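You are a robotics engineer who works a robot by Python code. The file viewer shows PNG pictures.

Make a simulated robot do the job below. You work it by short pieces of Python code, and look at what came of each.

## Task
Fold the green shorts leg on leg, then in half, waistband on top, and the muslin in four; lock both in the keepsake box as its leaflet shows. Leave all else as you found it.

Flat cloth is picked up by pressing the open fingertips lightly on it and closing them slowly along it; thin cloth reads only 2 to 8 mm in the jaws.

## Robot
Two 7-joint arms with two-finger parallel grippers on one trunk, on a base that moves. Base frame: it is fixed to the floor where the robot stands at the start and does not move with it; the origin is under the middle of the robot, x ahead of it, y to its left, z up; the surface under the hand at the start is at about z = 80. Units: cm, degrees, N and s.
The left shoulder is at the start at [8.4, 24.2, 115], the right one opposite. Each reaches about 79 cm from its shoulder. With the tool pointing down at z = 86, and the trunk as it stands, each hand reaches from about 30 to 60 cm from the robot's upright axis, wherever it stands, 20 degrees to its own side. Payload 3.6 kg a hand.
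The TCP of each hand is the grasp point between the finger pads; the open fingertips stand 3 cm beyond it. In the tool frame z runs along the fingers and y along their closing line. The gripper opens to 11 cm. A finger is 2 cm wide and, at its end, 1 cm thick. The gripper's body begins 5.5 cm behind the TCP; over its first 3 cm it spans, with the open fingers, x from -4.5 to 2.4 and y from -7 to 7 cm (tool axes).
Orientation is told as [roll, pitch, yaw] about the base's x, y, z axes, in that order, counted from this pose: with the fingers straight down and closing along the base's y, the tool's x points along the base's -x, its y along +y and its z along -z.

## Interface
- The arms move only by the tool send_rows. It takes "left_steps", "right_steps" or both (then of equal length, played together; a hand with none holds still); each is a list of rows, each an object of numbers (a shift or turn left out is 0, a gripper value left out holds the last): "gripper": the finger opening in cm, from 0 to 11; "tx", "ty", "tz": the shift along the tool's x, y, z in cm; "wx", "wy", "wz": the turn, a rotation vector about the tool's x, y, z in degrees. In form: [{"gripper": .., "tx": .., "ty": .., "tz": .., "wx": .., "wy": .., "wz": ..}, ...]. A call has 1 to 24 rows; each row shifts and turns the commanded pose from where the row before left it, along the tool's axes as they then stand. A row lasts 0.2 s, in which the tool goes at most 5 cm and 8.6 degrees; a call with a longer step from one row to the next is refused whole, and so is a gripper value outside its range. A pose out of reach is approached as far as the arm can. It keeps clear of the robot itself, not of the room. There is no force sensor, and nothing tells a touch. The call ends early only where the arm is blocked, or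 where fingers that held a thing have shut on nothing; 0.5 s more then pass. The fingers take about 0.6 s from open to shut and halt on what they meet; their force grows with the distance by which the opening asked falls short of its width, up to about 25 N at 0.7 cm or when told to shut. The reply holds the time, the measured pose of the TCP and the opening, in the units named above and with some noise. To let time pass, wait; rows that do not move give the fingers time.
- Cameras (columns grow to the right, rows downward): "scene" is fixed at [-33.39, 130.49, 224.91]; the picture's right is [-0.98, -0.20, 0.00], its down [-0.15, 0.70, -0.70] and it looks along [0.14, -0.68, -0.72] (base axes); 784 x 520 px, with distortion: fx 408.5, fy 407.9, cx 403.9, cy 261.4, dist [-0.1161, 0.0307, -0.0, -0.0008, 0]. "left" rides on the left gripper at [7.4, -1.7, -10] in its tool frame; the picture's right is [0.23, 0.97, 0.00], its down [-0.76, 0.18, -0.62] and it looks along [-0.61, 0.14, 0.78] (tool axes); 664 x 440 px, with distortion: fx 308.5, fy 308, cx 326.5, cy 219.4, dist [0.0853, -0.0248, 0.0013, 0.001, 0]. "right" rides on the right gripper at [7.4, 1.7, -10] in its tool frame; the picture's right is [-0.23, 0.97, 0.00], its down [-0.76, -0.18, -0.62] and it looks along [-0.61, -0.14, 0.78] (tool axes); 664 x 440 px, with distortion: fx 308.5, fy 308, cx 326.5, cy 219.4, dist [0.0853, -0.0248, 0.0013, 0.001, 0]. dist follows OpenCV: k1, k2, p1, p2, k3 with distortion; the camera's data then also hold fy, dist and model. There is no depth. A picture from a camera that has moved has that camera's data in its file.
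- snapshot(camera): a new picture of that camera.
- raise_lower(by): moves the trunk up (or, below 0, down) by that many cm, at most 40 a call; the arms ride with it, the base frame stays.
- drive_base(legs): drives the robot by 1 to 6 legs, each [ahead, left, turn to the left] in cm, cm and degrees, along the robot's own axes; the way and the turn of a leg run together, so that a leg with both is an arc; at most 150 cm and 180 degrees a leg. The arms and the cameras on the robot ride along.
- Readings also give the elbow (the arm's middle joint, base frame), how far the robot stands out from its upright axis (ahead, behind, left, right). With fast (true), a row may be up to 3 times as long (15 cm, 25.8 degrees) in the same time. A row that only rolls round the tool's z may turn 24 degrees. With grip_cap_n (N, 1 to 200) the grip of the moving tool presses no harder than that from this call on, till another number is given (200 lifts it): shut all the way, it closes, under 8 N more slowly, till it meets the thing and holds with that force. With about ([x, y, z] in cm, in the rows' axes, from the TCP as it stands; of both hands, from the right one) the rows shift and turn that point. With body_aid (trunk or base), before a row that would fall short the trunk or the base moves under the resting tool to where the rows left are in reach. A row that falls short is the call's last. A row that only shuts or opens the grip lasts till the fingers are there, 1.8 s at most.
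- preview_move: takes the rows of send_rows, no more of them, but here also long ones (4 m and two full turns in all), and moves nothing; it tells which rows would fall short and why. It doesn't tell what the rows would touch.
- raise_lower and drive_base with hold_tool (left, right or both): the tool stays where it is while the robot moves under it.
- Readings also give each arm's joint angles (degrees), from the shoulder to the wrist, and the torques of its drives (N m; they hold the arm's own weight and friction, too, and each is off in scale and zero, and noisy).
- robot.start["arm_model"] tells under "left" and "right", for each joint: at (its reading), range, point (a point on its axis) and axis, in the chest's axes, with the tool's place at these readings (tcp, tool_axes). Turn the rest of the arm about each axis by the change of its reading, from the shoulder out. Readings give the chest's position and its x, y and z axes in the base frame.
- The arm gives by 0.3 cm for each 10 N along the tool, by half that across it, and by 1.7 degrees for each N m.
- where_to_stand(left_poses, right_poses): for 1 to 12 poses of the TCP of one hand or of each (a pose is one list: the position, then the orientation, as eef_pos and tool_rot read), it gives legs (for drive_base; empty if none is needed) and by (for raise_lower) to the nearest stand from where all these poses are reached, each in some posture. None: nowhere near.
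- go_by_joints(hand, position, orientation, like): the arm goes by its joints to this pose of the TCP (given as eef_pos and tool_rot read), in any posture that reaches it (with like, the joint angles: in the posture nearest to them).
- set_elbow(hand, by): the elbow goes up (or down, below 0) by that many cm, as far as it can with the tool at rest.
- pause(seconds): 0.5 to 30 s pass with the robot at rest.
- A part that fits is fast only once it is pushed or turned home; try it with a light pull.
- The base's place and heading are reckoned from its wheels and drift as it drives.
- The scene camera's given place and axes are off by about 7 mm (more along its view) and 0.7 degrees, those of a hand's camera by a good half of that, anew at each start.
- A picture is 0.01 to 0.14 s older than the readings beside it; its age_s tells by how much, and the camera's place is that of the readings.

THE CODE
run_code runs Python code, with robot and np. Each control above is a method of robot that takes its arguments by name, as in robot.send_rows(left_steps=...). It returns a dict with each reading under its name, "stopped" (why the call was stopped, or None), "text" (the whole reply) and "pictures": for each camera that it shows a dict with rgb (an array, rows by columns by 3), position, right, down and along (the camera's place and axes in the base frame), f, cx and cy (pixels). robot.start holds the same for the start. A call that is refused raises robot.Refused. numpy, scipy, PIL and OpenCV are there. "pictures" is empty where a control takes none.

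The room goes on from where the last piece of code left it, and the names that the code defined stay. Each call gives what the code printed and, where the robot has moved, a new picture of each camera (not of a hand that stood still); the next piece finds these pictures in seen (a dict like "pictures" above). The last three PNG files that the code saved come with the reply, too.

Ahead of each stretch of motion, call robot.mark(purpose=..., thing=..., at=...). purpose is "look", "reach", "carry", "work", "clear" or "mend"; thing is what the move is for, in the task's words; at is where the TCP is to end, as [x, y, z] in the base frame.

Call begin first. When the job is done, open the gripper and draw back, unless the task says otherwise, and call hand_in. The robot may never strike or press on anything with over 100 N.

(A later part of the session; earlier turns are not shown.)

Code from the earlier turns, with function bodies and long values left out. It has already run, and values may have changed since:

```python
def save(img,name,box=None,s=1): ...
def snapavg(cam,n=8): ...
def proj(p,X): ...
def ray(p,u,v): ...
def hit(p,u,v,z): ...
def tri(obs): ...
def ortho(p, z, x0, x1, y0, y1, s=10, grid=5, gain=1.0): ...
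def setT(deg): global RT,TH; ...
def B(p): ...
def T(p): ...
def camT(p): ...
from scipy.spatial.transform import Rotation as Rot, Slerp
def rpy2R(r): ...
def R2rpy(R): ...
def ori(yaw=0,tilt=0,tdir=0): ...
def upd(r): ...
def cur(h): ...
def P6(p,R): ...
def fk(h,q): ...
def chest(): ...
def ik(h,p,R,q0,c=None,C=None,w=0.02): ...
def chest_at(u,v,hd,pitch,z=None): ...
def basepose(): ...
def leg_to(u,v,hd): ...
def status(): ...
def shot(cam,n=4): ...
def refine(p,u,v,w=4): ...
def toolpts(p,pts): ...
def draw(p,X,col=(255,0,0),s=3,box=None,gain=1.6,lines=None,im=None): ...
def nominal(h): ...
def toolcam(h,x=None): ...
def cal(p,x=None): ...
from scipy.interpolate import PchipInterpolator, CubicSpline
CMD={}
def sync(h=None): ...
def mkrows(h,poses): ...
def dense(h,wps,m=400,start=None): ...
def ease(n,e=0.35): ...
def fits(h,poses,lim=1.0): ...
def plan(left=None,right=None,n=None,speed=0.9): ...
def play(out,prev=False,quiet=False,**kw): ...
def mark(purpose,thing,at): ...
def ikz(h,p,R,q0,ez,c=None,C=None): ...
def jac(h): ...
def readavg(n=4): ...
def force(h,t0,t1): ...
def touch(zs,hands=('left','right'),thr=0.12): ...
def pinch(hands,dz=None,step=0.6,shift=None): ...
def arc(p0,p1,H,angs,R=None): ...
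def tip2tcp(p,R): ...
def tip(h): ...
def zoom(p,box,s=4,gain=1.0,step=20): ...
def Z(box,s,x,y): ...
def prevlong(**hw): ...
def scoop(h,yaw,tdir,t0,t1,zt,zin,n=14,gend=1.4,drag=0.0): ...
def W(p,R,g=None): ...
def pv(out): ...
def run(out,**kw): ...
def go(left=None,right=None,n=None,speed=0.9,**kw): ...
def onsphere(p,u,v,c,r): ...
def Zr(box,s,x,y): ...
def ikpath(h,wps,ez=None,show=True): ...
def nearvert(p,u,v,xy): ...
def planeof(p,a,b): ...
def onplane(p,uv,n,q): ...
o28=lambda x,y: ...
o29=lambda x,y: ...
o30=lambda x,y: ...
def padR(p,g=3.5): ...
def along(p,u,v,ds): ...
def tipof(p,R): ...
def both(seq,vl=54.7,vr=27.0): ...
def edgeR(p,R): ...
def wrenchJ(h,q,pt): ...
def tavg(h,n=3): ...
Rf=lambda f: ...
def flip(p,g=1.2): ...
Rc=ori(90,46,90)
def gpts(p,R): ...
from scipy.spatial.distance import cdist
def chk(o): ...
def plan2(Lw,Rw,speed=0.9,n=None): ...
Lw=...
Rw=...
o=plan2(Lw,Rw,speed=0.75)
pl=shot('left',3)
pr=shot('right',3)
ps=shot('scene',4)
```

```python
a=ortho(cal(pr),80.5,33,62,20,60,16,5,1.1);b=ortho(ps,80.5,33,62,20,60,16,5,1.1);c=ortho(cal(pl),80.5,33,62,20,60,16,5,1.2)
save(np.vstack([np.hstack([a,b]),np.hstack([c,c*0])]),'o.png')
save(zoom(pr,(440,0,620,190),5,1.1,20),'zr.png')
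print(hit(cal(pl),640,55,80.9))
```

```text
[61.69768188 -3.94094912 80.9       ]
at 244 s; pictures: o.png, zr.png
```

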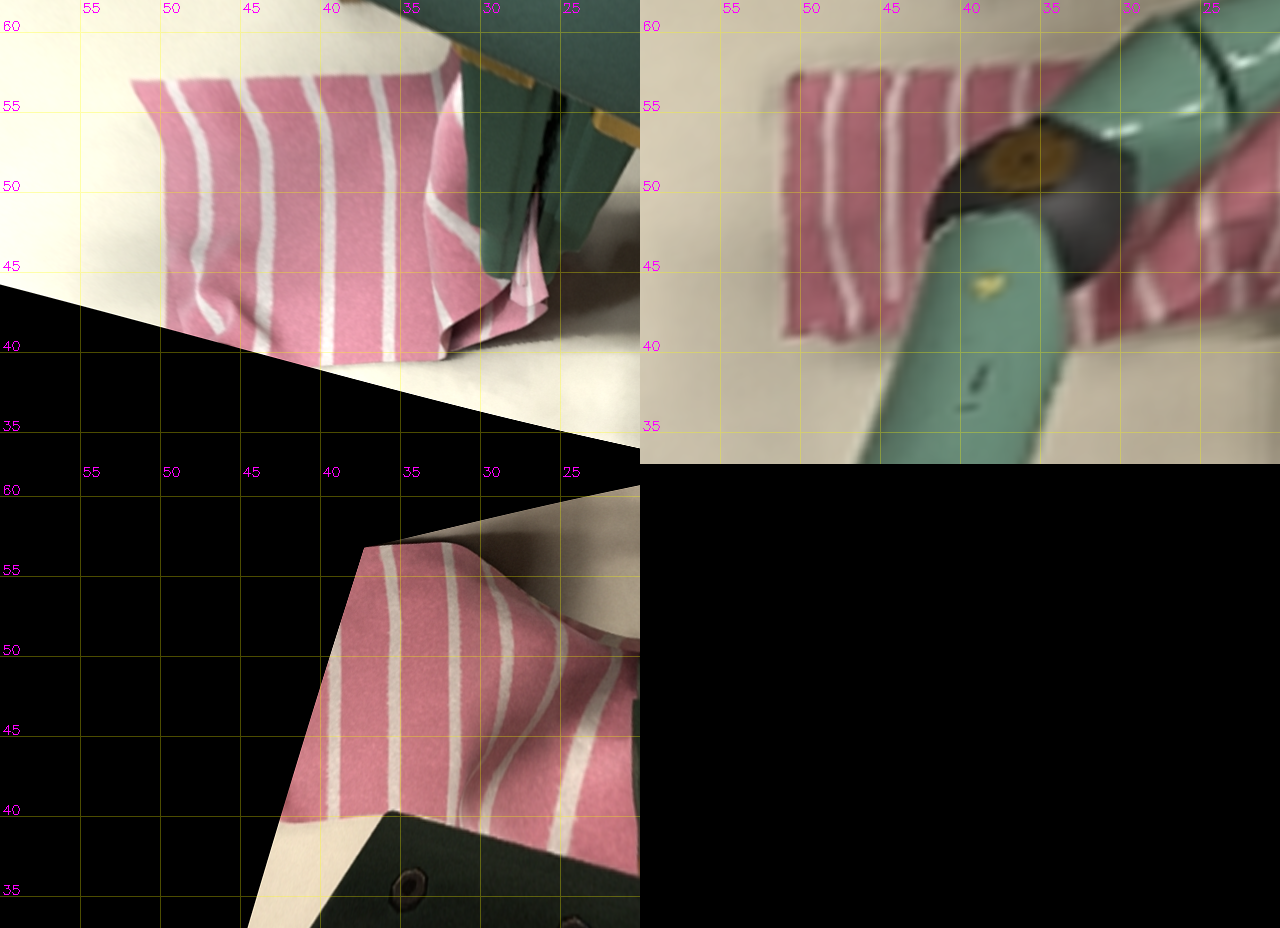

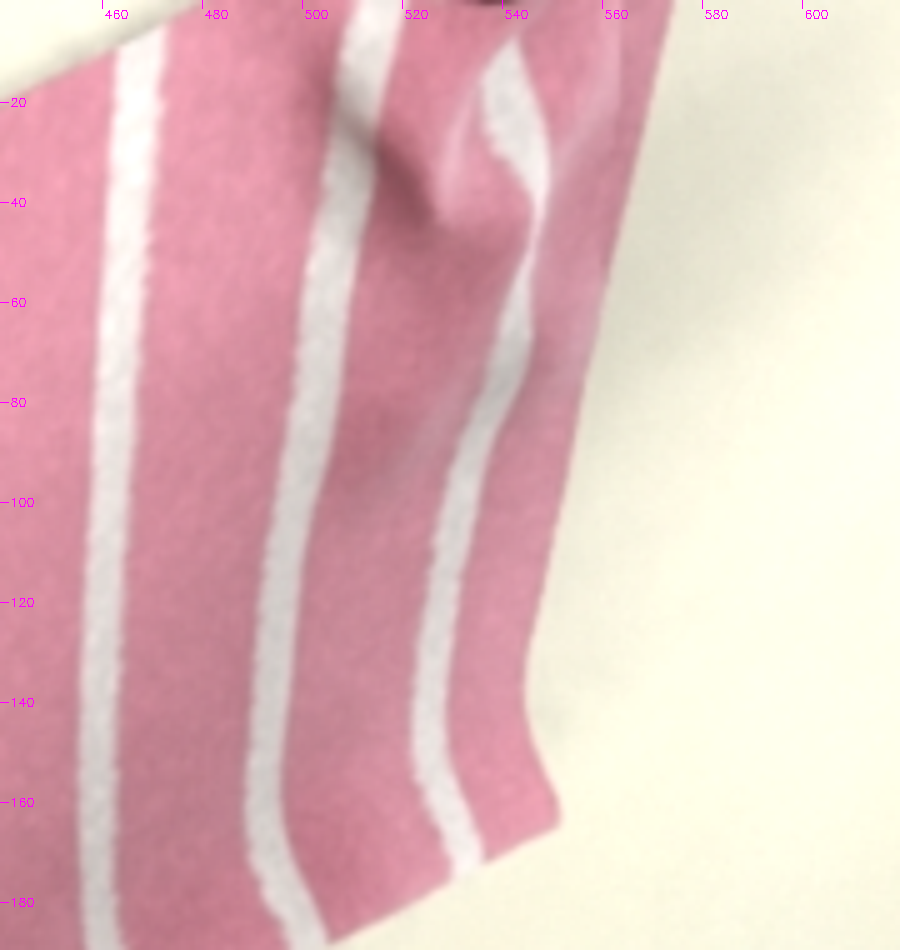

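```python
Lw=[W((54.7,27.5,93.5),ori(-180,10,-90)),W((54.7,34,94.3),ori(-180,8,-90)),W((54.8,41,91.5),ori(-180,12,-90)),W((54.9,46,86.8),ori(-180,18,-90)),W((55,47.8,82.6),ori(-180,22,-90))]
Rw=[W((41.5,29,91),ori(0,18,90)),W((41.5,34,91.7),ori(0,8,90)),W((41.5,39.5,89.3),ori(0,4,-90)),W((41.5,43.6,85.3),ori(0,13,-90)),W((41.5,45.3,82.2),ori(0,18,-90))]
o=plan2(Lw,Rw,speed=0.6);chk(o);ikpath('right',Rw)
if pv(o):
    mark('work','muslin',Rw[-1][0]);play(o);status()
    pl=shot('left',3);pr=shot('right',3);ps=shot('scene',4)
    save(zoom(ps,(230,290,320,400),8,1.3),'zs.png')
```

```text
[54.8 23.4 91.6] [41.4 26.  89.4] edge 10.9 gap 5.8 overbox 94.4
[54.7 25.1 92.6] [41.5 27.2 90.2] edge 10.7 gap 5.7 overbox 95.7
[54.7 27.1 93.4] [41.5 28.7 90.9] edge 10.7 gap 5.5 overbox 110.4
[54.7 29.4 93.9] [41.5 30.5 91.3] edge 10.7 gap 5.4 overbox 99.0
[54.7 32.1 94.2] [41.5 32.5 91.6] edge 10.7 gap 5.2 overbox 99.0
[54.7 34.7 94.3] [41.5 34.6 91.7] edge 10.7 gap 5.0 overbox 99.0
[54.7 37.3 93.5] [41.5 36.6 91. ] edge 10.8 gap 5.0 overbox 99.0
[54.8 39.8 92.2] [41.5 38.5 89.9] edge 10.9 gap 5.0 overbox 99.0
[54.8 41.9 90.9] [41.5 40.3 88.8] edge 10.9 gap 5.1 overbox 99.0
[54.8 43.9 89.3] [41.5 41.9 87.4] edge 11.0 gap 5.2 overbox 99.0
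[54.9 45.5 87.6] [41.5 43.1 85.9] edge 11.1 gap 5.3 overbox 99.0
[54.9 46.5 85.9] [41.5 44.1 84.6] edge 11.2 gap 5.3 overbox 99.0
[55.  47.3 84.2] [41.5 44.8 83.3] edge 11.4 gap 5.5 overbox 99.0
[55.  47.8 82.6] [41.5 45.3 82.2] edge 11.5 gap 5.4 overbox 99.0
right [42. 28. 94.] [ 127.   42. -106.  128.  125.  -73.  101.] 0.0 elb [ 35.  -6. 117.] wr [ 41.  22. 112.]
right [42. 34. 95.] [ 132.   24. -107.  119.  132.  -77.  110.] 0.0 elb [ 38.   3. 121.] wr [ 41.  31. 113.]
right [42. 40. 92.] [ 132.    4. -110.  105.  138.  -84.  116.] 0.0 elb [ 40.  14. 122.] wr [ 41.  41. 111.]
right [42. 44. 88.] [ 128.  -12. -115.   91.  143.  -90.  117.] 0.0 elb [ 39.  22. 119.] wr [ 41.  49. 107.]
right [42. 46. 85.] [ 124.  -20. -118.   81.  145.  -94.  118.] 0.0 elb [ 39.  26. 116.] wr [ 41.  52. 103.]
!!! STOP stopped in row 14 (left hand): the arm was blocked; the commanded pose is now the measured one {'left': [-0.19, -0.78, 2.05], 'right': [0.51, -0.95, 1.38]}
t: 247.4
left_eef_pos: [42.58, 59.24, 87.43]
left_tool_rot: [20.6, -0.8, -167.4]
left_width: 0.2
left_joint angles: [68.5, 24.2, -42.0, 96.7, 118.3, -131.2, -77.9]
left_joint torques: [16.31, 0.89, 5.46, 1.92, -0.88, -0.08, -0.02]
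left_elbow: [18.99, 79.0, 92.31]
right_eef_pos: [30.75, 53.57, 86.43]
right_tool_rot: [-16.2, 0.1, 12.5]
right_width: 0.22
right_joint angles: [123.8, -15.3, -114.5, 84.8, 142.7, -95.9, 119.8]
right_joint torques: [13.94, 1.77, 6.32, -1.87, 0.97, 0.03, -0.19]
right_elbow: [33.1, 32.39, 116.4]
left joints allow a turn about the tool's z of: [110.0, -270.0]
right joints allow a turn about the tool's z of: [70.0, -340.0]
trunk travel left (down, up): [-19.8, 56.5]
robot x, y, heading: [-7.95, 36.87, 12.8]
stands out: [65.0, 31.0, 42.0, 31.0]
chest position: [0.8, 38.78, 108.38]
chest axes: [[0.9425, 0.2155, -0.2554], [-0.2229, 0.9748, -0.0003], [0.2489, 0.0572, 0.9668]]
stopped in row 14 (left hand): the arm was blocked; the commanded pose is now the measured one
Traceback (most recent call last):
  File "code106", line 5, in <module>
    mark('work','muslin',Rw[-1][0]);play(o);status()
                                    ~~~~^^^
  File "code11", line 47, in play
    print('!!! STOP',r['stopped'],err);print(r['text']);sync();raise RuntimeError('stopped')
                                                               ^^^^^^^^^^^^^^^^^^^^^^^^^^^^^
RuntimeError: stopped
at 248 s; pictures: scene, right, left
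```

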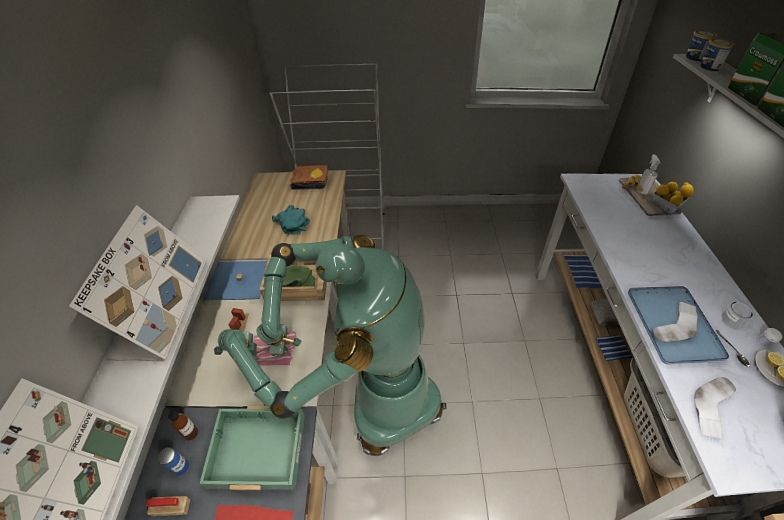

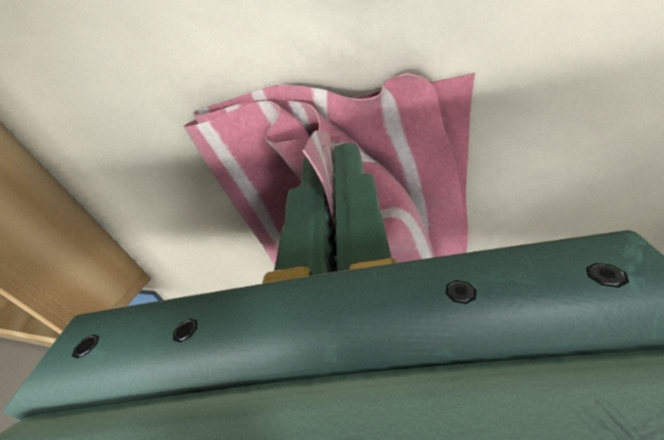

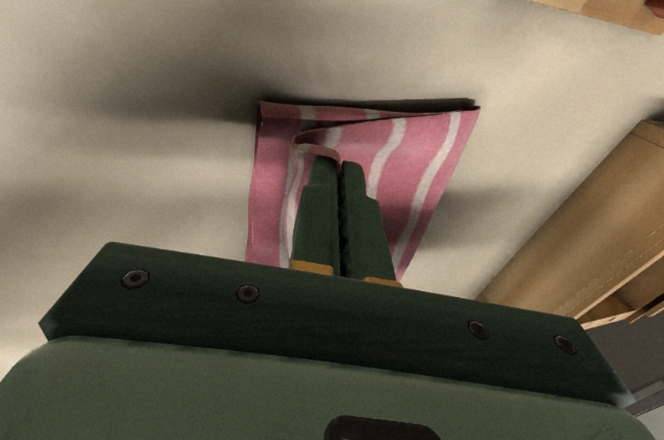

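```python
status()
p0=ps;p1=shot('scene',4)
bx=(180,385,330,510)
save(np.hstack([zoom(p0,bx,4,1.2),zoom(p1,bx,4,1.2)]),'cmp.png')
mark('mend','muslin',cur('left')[0])
r=upd(robot.set_elbow(hand='left',by=18));print(r['stopped']);status()
p2=shot('scene',4)
d=np.abs(np.asarray(p2['rgb'],float)-np.asarray(p0['rgb'],float)).max(2)
dd=dict(p2);dd['rgb']=np.clip(np.dstack([d]*3)*4,0,255)
save(np.hstack([zoom(p2,bx,4,1.2),zoom(dd,bx,4,1.0)]),'cmp2.png')
```

```text
left [54.81 48.14 87.43] [ 20.6  -0.8 179.6] w 0.2 q [68, 24, -42, 97, 118, -131, -78] elb [36. 73. 92.]
right [42.01 45.28 86.43] [-16.2   0.1  -0.5] w 0.22 q [124, -15, -114, 85, 143, -96, 120] elb [ 40.  24. 116.]
t 247.4 base [ 0.55 37.71 -0.2 ] chest [  9.5  37.6 108.4] pitch 14.8 [-19.8, 56.5] stopped: stopped in row 14 (left hand): the arm was blocked; the commanded pose is now the measured one
None
left [54.79 48.1  87.45] [ 20.8  -0.7 179.6] w 0.2 q [112, 36, -105, 97, 127, -72, -105] elb [ 38.  78. 111.]
right [42.04 45.29 86.41] [-16.2   0.1  -0.5] w 0.22 q [124, -15, -115, 85, 143, -96, 120] elb [ 40.  24. 116.]
t 249.3 base [ 0.56 37.71 -0.2 ] chest [  9.5  37.6 108.4] pitch 14.8 [-19.8, 56.5] stopped: None
at 249 s; pictures: scene, cmp.png, cmp2.png
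```

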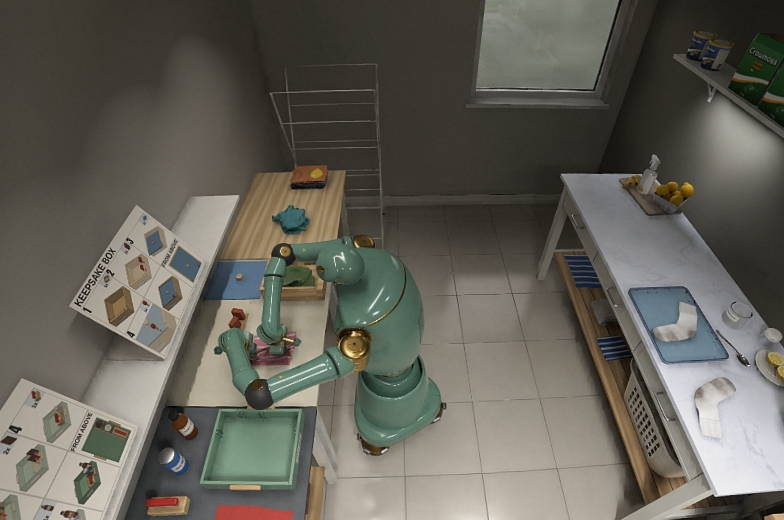

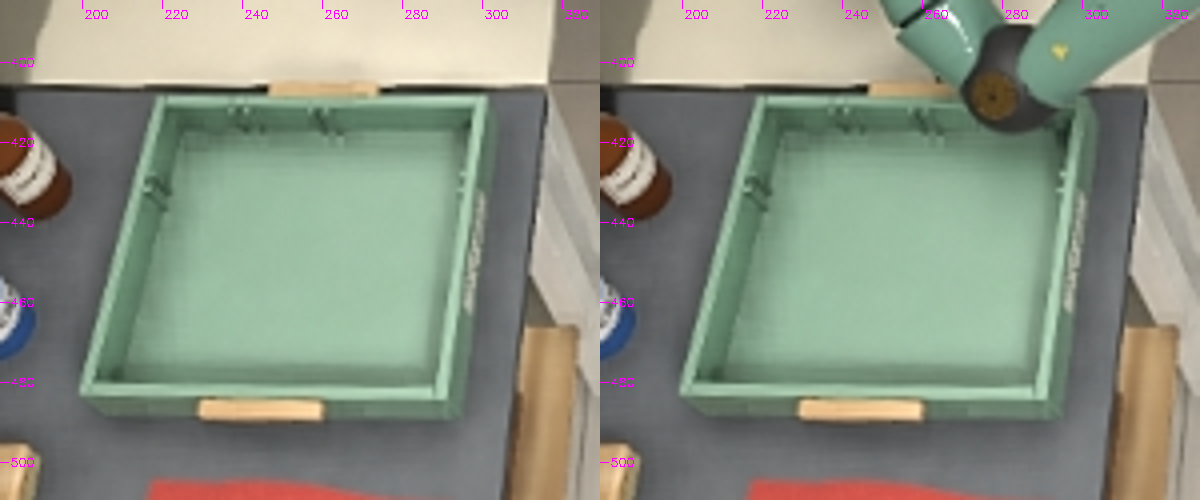

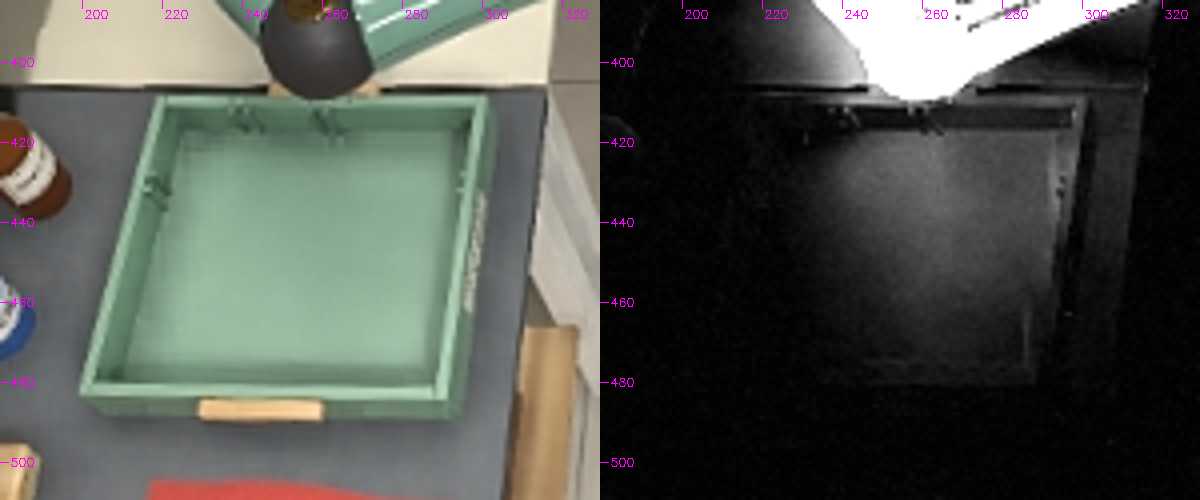

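```python
sync()
print(tip('left'),tip('right'),CMD['left'][2],CMD['right'][2])
pl=shot('left',3);pr=shot('right',3)
a=ortho(cal(pr),80.8,33,62,26,56,22,5,1.1);c=ortho(cal(pl),80.8,33,62,26,56,22,5,1.3)
save(np.hstack([a,c]),'o.png')
save(zoom(pr,(170,50,500,280),4,1.1,20),'zr.png')
save(zoom(pl,(220,70,500,290),4,1.4,20),'zl.png')
```

```text
[54.75208782 47.03174202 84.64573227] [42.02416213 44.45785026 83.52912333] 0.0 0.0
at 249 s; pictures: o.png, zr.png, zl.png
```

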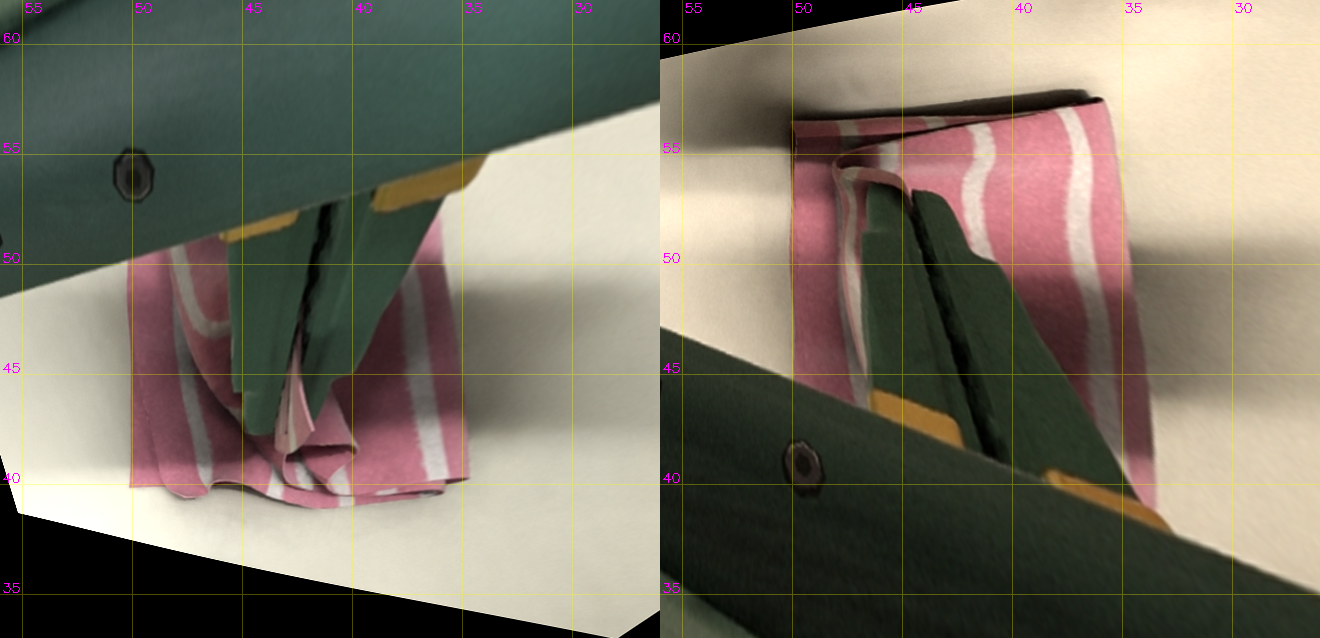

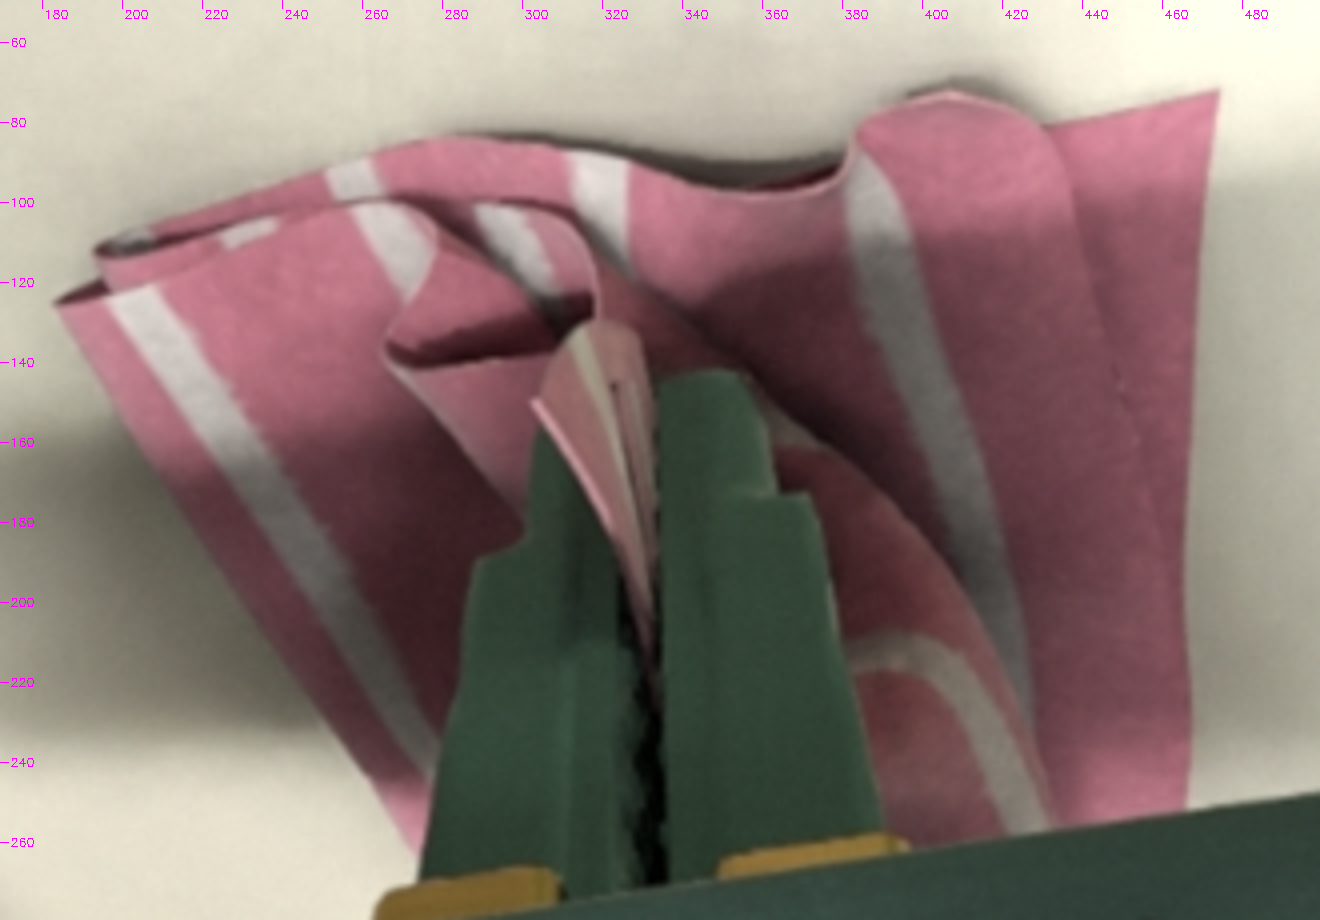

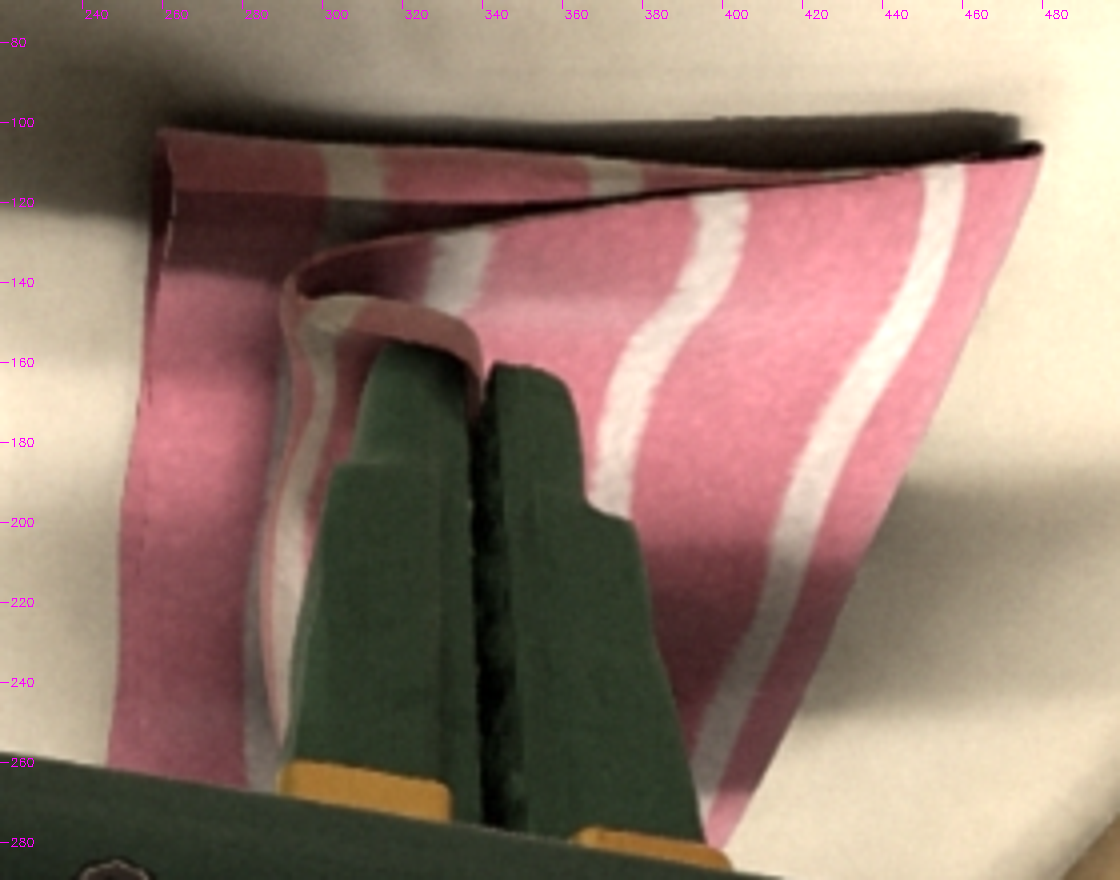

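```python
Lw=[W((54.8,42,90),ori(-180,14,-90)),W((54.8,36.5,93.7),ori(-180,9,-90)),W((54.8,31,94.2),ori(-180,8,-90))]
Rw=[W((41.7,40,87.7),ori(0,6,-90)),W((41.6,35.7,90.6),ori(0,4,90)),W((41.6,31.3,91.2),ori(0,10,90))]
o=plan2(Lw,Rw,speed=0.6)
mark('mend','muslin',Rw[-1][0]);run(o);status()
pl=shot('left',3);pr=shot('right',3)
a=ortho(cal(pr),80.8,33,62,24,56,20,5,1.1);c=ortho(cal(pl),80.8,33,62,24,56,20,5,1.3)
save(np.hstack([a,c]),'o.png')
```

```text
rows 9 err {'left': [-0.08, -0.13, -0.12], 'right': [0.03, 0.04, -0.0]} w {'left': 0.2, 'right': 0.22}
left [54.72 31.29 97.05] [7.700e+00 1.000e-01 1.797e+02] w 0.2 q [125, 1, -104, 72, 144, -91, -86] elb [ 41.  59. 118.]
right [41.63 30.82 94.15] [10.1  0.3 -0.2] w 0.22 q [128, 32, -104, 123, 129, -80, 110] elb [ 37.  -1. 118.]
t 251.6 base [ 0.56 37.71 -0.2 ] chest [  9.5  37.6 108.4] pitch 14.8 [-19.8, 56.5] stopped: None
at 252 s; pictures: scene, right, left, o.png
```

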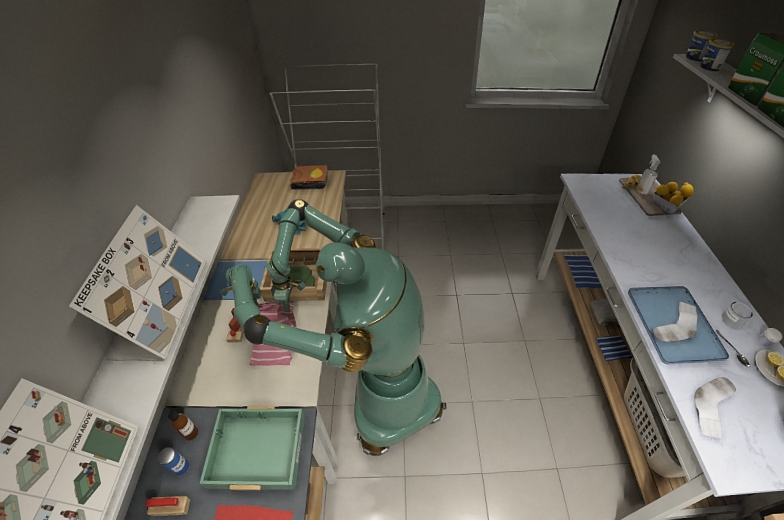

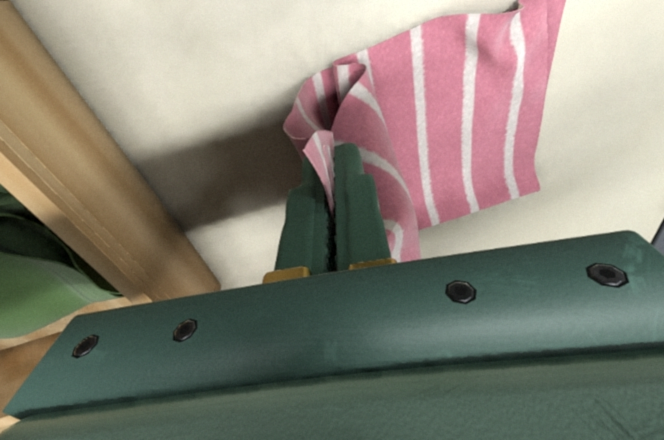

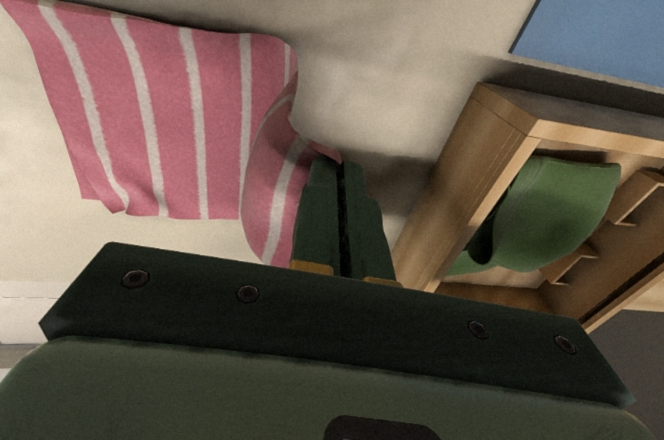

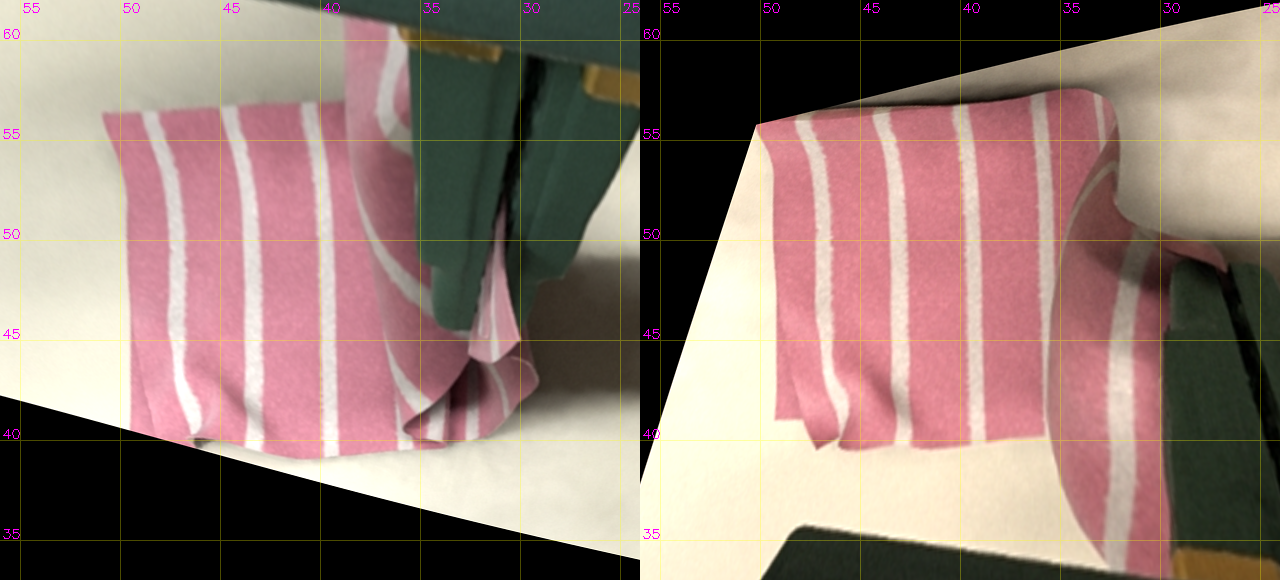

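```python
Lw=[W((54.9,35.5,93.3),ori(-180,9,-90)),W((55,41.8,87.5),ori(-180,15,-90)),W((55.1,47.4,82.5),ori(-180,22,-90))]
Rw=[W((41.5,34.8,90.4),ori(0,4,90)),W((41.5,39.8,86),ori(0,7,-90)),W((41.5,44.4,82.1),ori(0,18,-90))]
o=plan2(Lw,Rw,speed=0.6)
mark('work','muslin',Rw[-1][0]);run(o);status()
pl=shot('left',3);pr=shot('right',3)
a=ortho(cal(pr),80.8,33,62,26,56,22,5,1.1);c=ortho(cal(pl),80.8,33,62,26,56,22,5,1.3)
save(np.hstack([a,c]),'o.png')
```

```text
rows 10 err {'left': [-0.13, -0.09, 0.09], 'right': [0.22, -0.04, -0.04]} w {'left': 0.22, 'right': 0.25}
left [54.97 48.43 85.37] [ 22.   -0.4 179.6] w 0.22 q [109, 37, -105, 96, 125, -70, -107] elb [ 38.  78. 109.]
right [41.72 45.29 84.91] [-18.   -0.1   0.2] w 0.25 q [120, -16, -114, 84, 140, -100, 122] elb [ 40.  25. 114.]
t 254.6 base [ 0.56 37.71 -0.2 ] chest [  9.5  37.6 108.4] pitch 14.8 [-19.8, 56.5] stopped: None
at 255 s; pictures: scene, right, left, o.png
```

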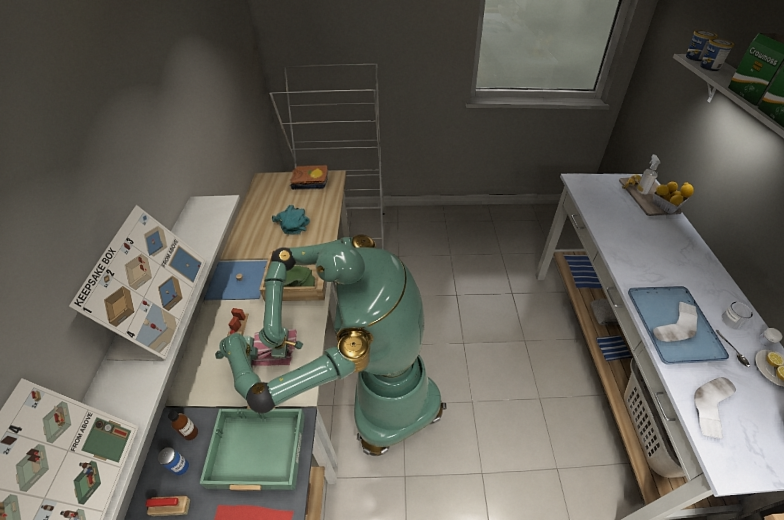

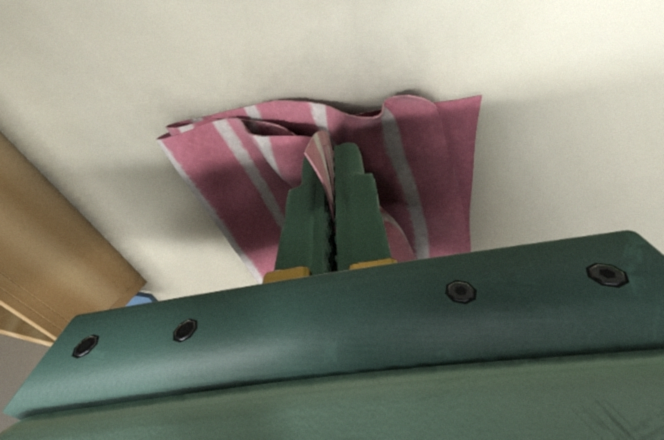

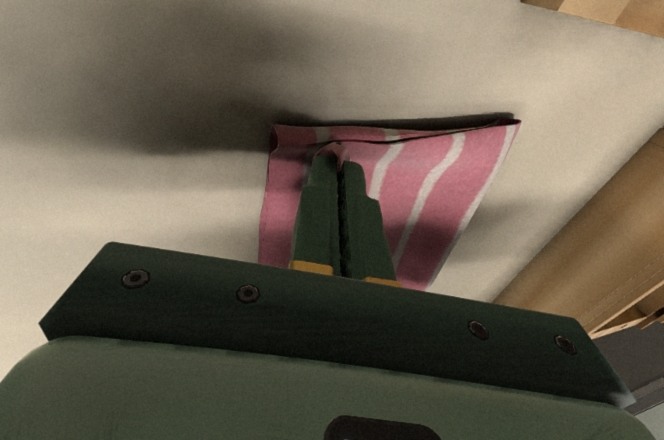

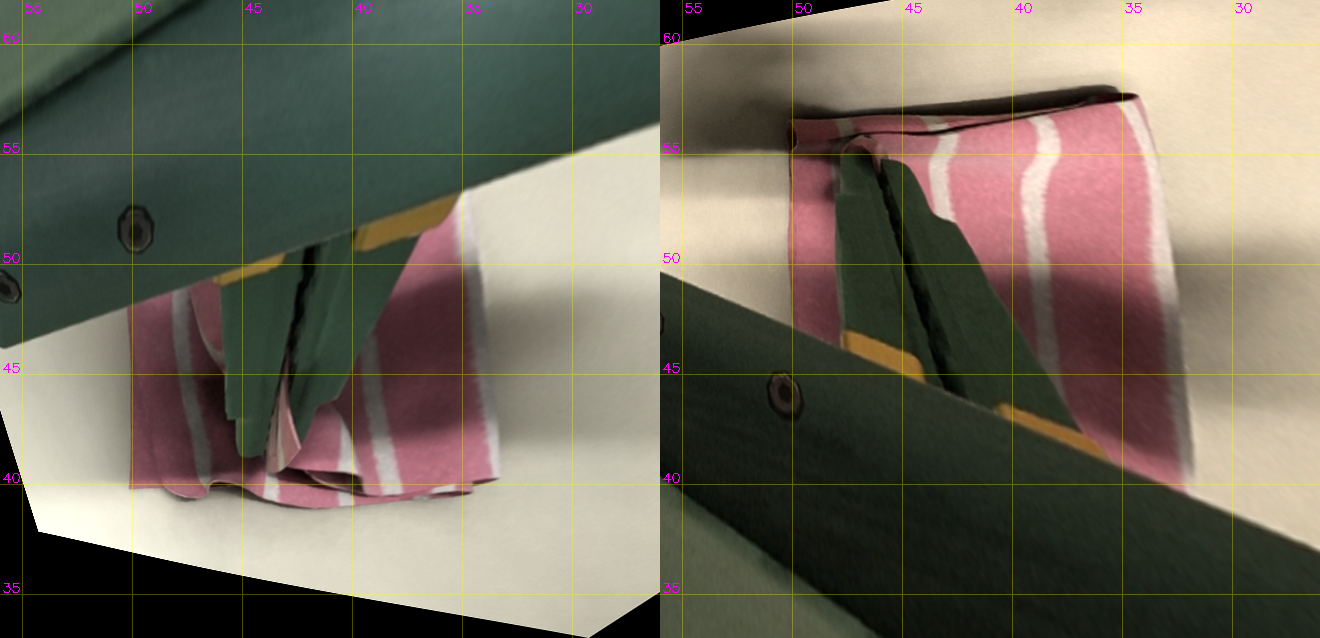

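```python
RL,RR=ori(-180,22,-90),ori(0,17,-90)
o=plan2([W((55.2,49,82),RL,0)],[W((41.4,46,81.8),RR,0)],n=2)
for g in(1.5,2.6,2.6):
    o['left'].append(W((55.2,49,82),RL,g));o['right'].append(W((41.4,46,81.8),RR,g))
mark('clear','muslin',tip2tcp((41,52,90),ori(0,10,90)))
run(o)
Lw=[W((55.3,51.5,83.5),RL,3),W((55,55,88),ori(-172,12,-90),3.5),W((54,57,94),ori(-160,5,-90),4)]
Rw=[W((41.3,49,83),ori(0,8,-90),3),W((41.2,52.5,86),ori(0,4,90),3.5),W((40.5,51,92),ori(0,10,90),4)]
o=plan2(Lw,Rw,speed=0.6);run(o);status()
pl=shot('left',3);pr=shot('right',3)
a=ortho(cal(pr),81,33,62,26,58,20,5,1.1);c=ortho(cal(pl),81,33,62,26,58,20,5,1.3)
save(np.hstack([a,c]),'o.png')
```

```text
rows 5 err {'left': [0.08, 0.09, -0.03], 'right': [-0.21, 0.1, 0.01]} w {'left': 2.6, 'right': 2.63}
rows 9 err {'left': [0.03, 0.11, -0.01], 'right': [-0.24, 0.03, 0.07]} w {'left': 4.12, 'right': 4.03}
left [54.03 57.38 96.98] [   4.5   -1.3 -159.9] w 4.12 q [133, 41, -114, 99, 141, -94, -79] elb [ 34.  80. 119.]
right [40.26 50.51 95.02] [10.  -0.2  0. ] w 4.03 q [121, -4, -94, 95, 129, -88, 124] elb [ 41.  18. 116.]
t 267.6 base [ 0.56 37.71 -0.2 ] chest [  9.5  37.6 108.4] pitch 14.8 [-19.8, 56.5] stopped: None
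at 268 s; pictures: scene, right, left, o.png
```

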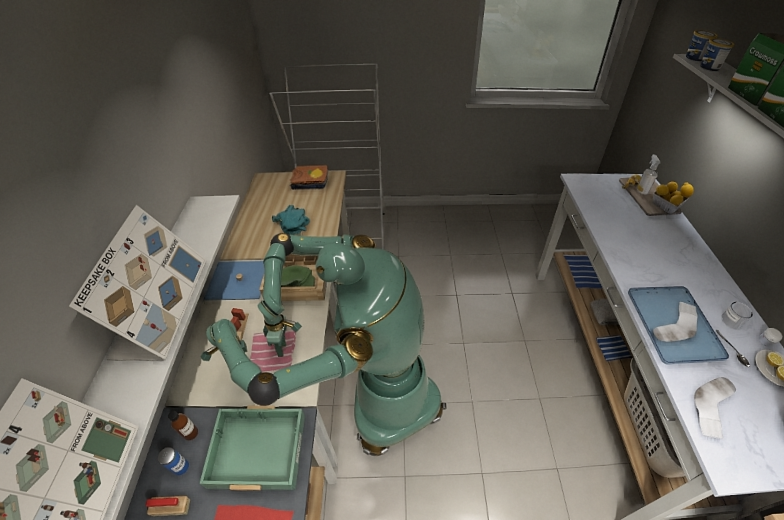

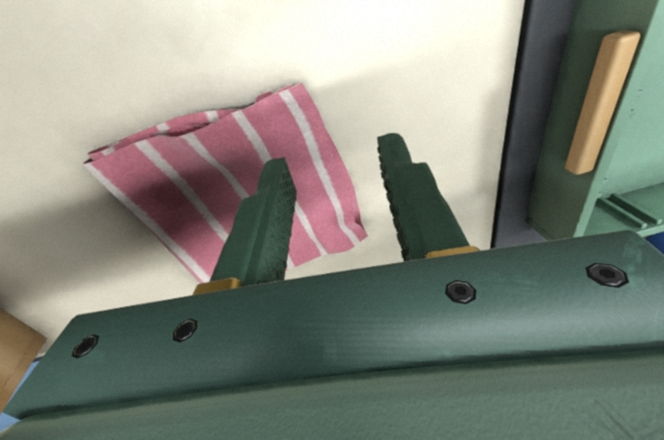

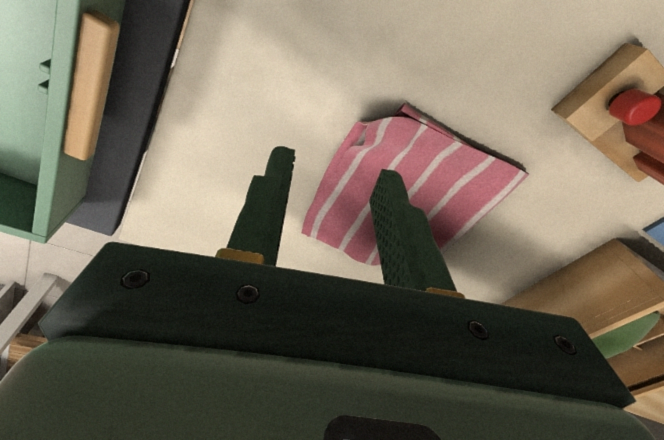

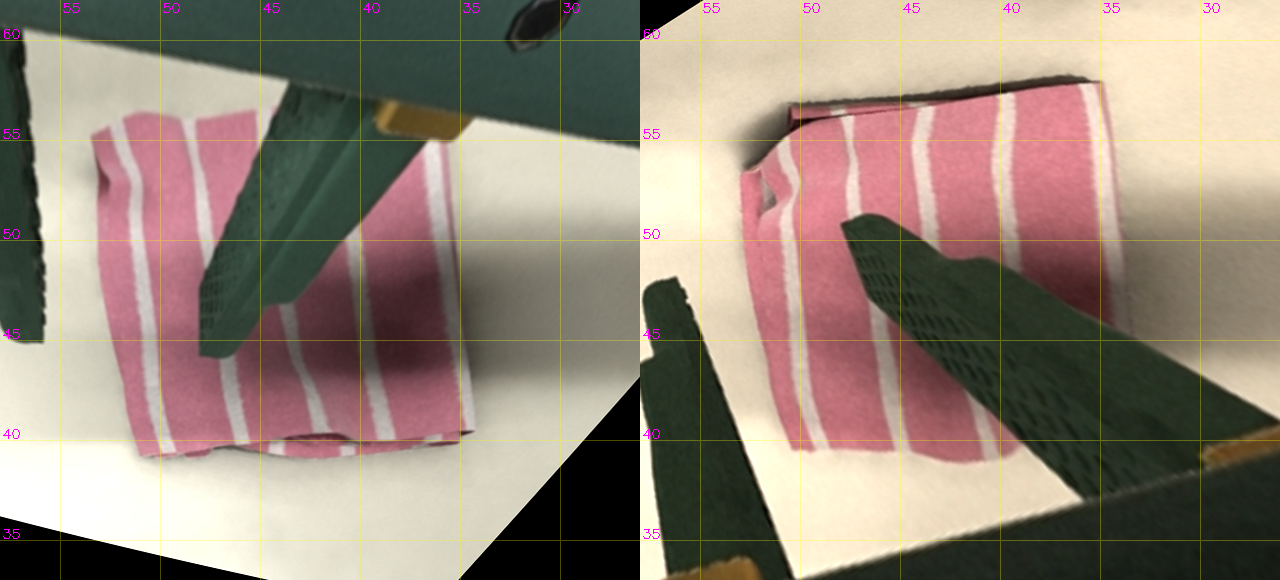

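```python
save(zoom(pl,(290,85,545,275),5,1.3,20),'zl.png')
save(zoom(pr,(70,70,380,290),4,1.1,20),'zr.png')
L,Rr=cal(pl),cal(pr)
print(tri([(L,303,231),(Rr,302,83)]))
```

```text
(array([39.52644928, 50.65288459, 80.81351409]), [array([-3.9, -0.4]), array([-4.4,  4.6])])
at 268 s; pictures: zl.png, zr.png
```

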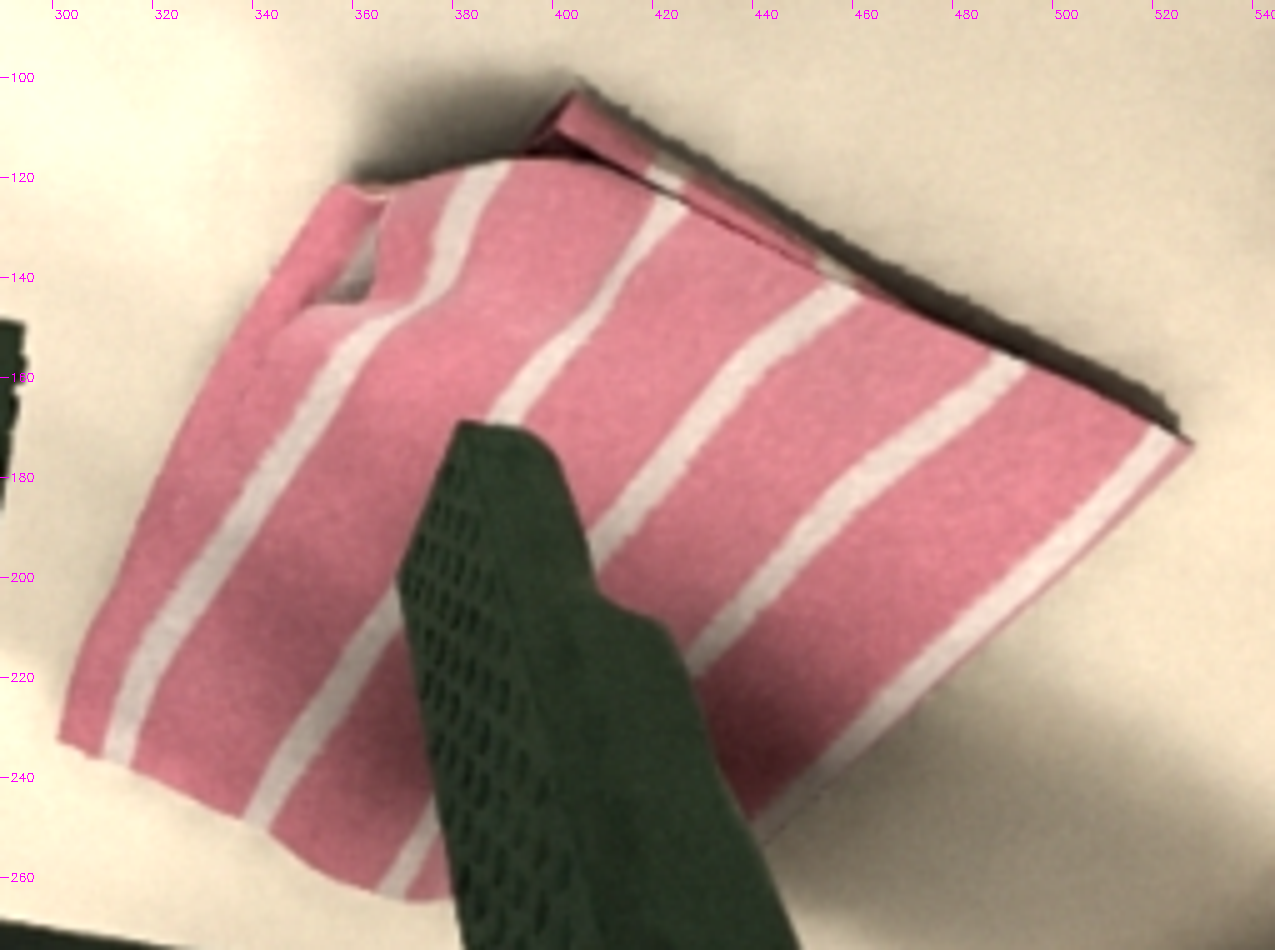

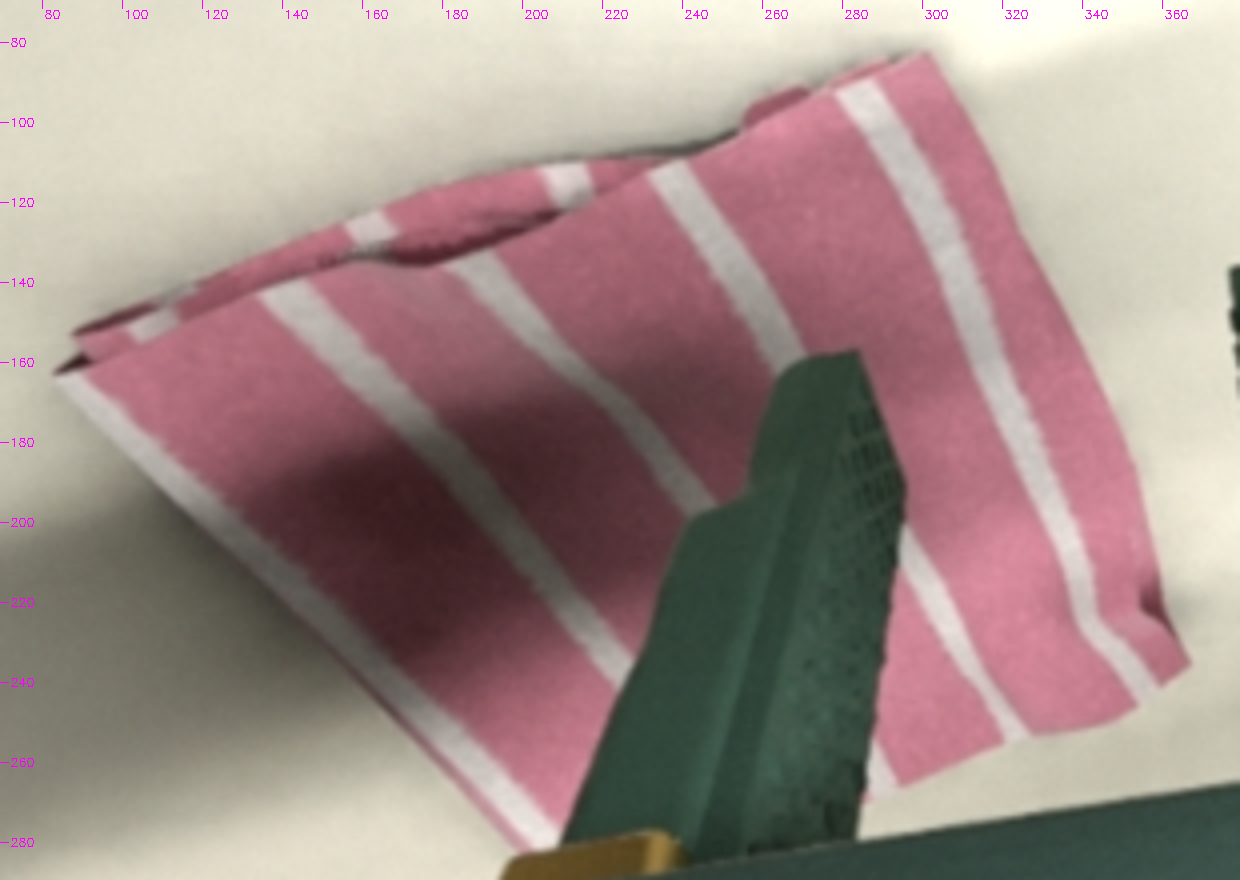

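```python
RL,RR=ori(-177,3.4,90),ori(3,3.4,90)
Lw=[W((54.5,46,92),ori(-170,2,90),4.6),W((54.7,36.8,85.5),RL,5)]
Rw=[W((41.6,43,90.5),ori(2,6,90),4.6),W((42.3,36,85.5),RR,5)]
o=plan2(Lw,Rw,speed=0.8);chk(o)
mark('reach','muslin',tip2tcp((42.3,36,80.2),RR));run(o);status()
pl=shot('left',3);pr=shot('right',3)
a=ortho(cal(pr),81,33,62,26,58,20,5,1.1);c=ortho(cal(pl),81,33,62,26,58,20,5,1.3)
save(np.hstack([a,c]),'o.png')
```

```text
[54.1 54.4 93.9] [40.8 49.2 91.9] edge 12.3 gap 6.9 overbox 99.0
[54.3 51.3 93.4] [41.1 46.9 91.5] edge 11.8 gap 6.2 overbox 99.0
[54.4 47.8 92.5] [41.4 44.4 90.9] edge 11.3 gap 5.5 overbox 99.0
[54.5 44.4 91.4] [41.7 41.8 90. ] edge 10.9 gap 4.7 overbox 99.0
[54.6 41.3 89.5] [42.  39.5 88.6] edge 10.7 gap 4.0 overbox 99.0
[54.7 38.7 87.4] [42.2 37.5 87. ] edge 10.7 gap 3.6 overbox 99.0
[54.7 36.8 85.5] [42.3 36.  85.5] edge 10.7 gap 3.4 overbox 99.0
rows 7 err {'left': [0.17, 0.03, -0.11], 'right': [-0.13, -0.01, 0.03]} w {'left': 5.1, 'right': 4.93}
left [54.87 36.66 88.38] [  -3.9    0.3 -176.7] w 5.1 q [120, 2, -113, 76, 136, -91, -81] elb [ 42.  60. 115.]
right [42.17 35.81 88.52] [3.6 0.  3.1] w 4.93 q [115, 18, -101, 114, 122, -90, 118] elb [ 41.   6. 113.]
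t 269.8 base [ 0.56 37.71 -0.2 ] chest [  9.5  37.6 108.4] pitch 14.8 [-19.8, 56.5] stopped: None
at 270 s; pictures: scene, right, left, o.png
```

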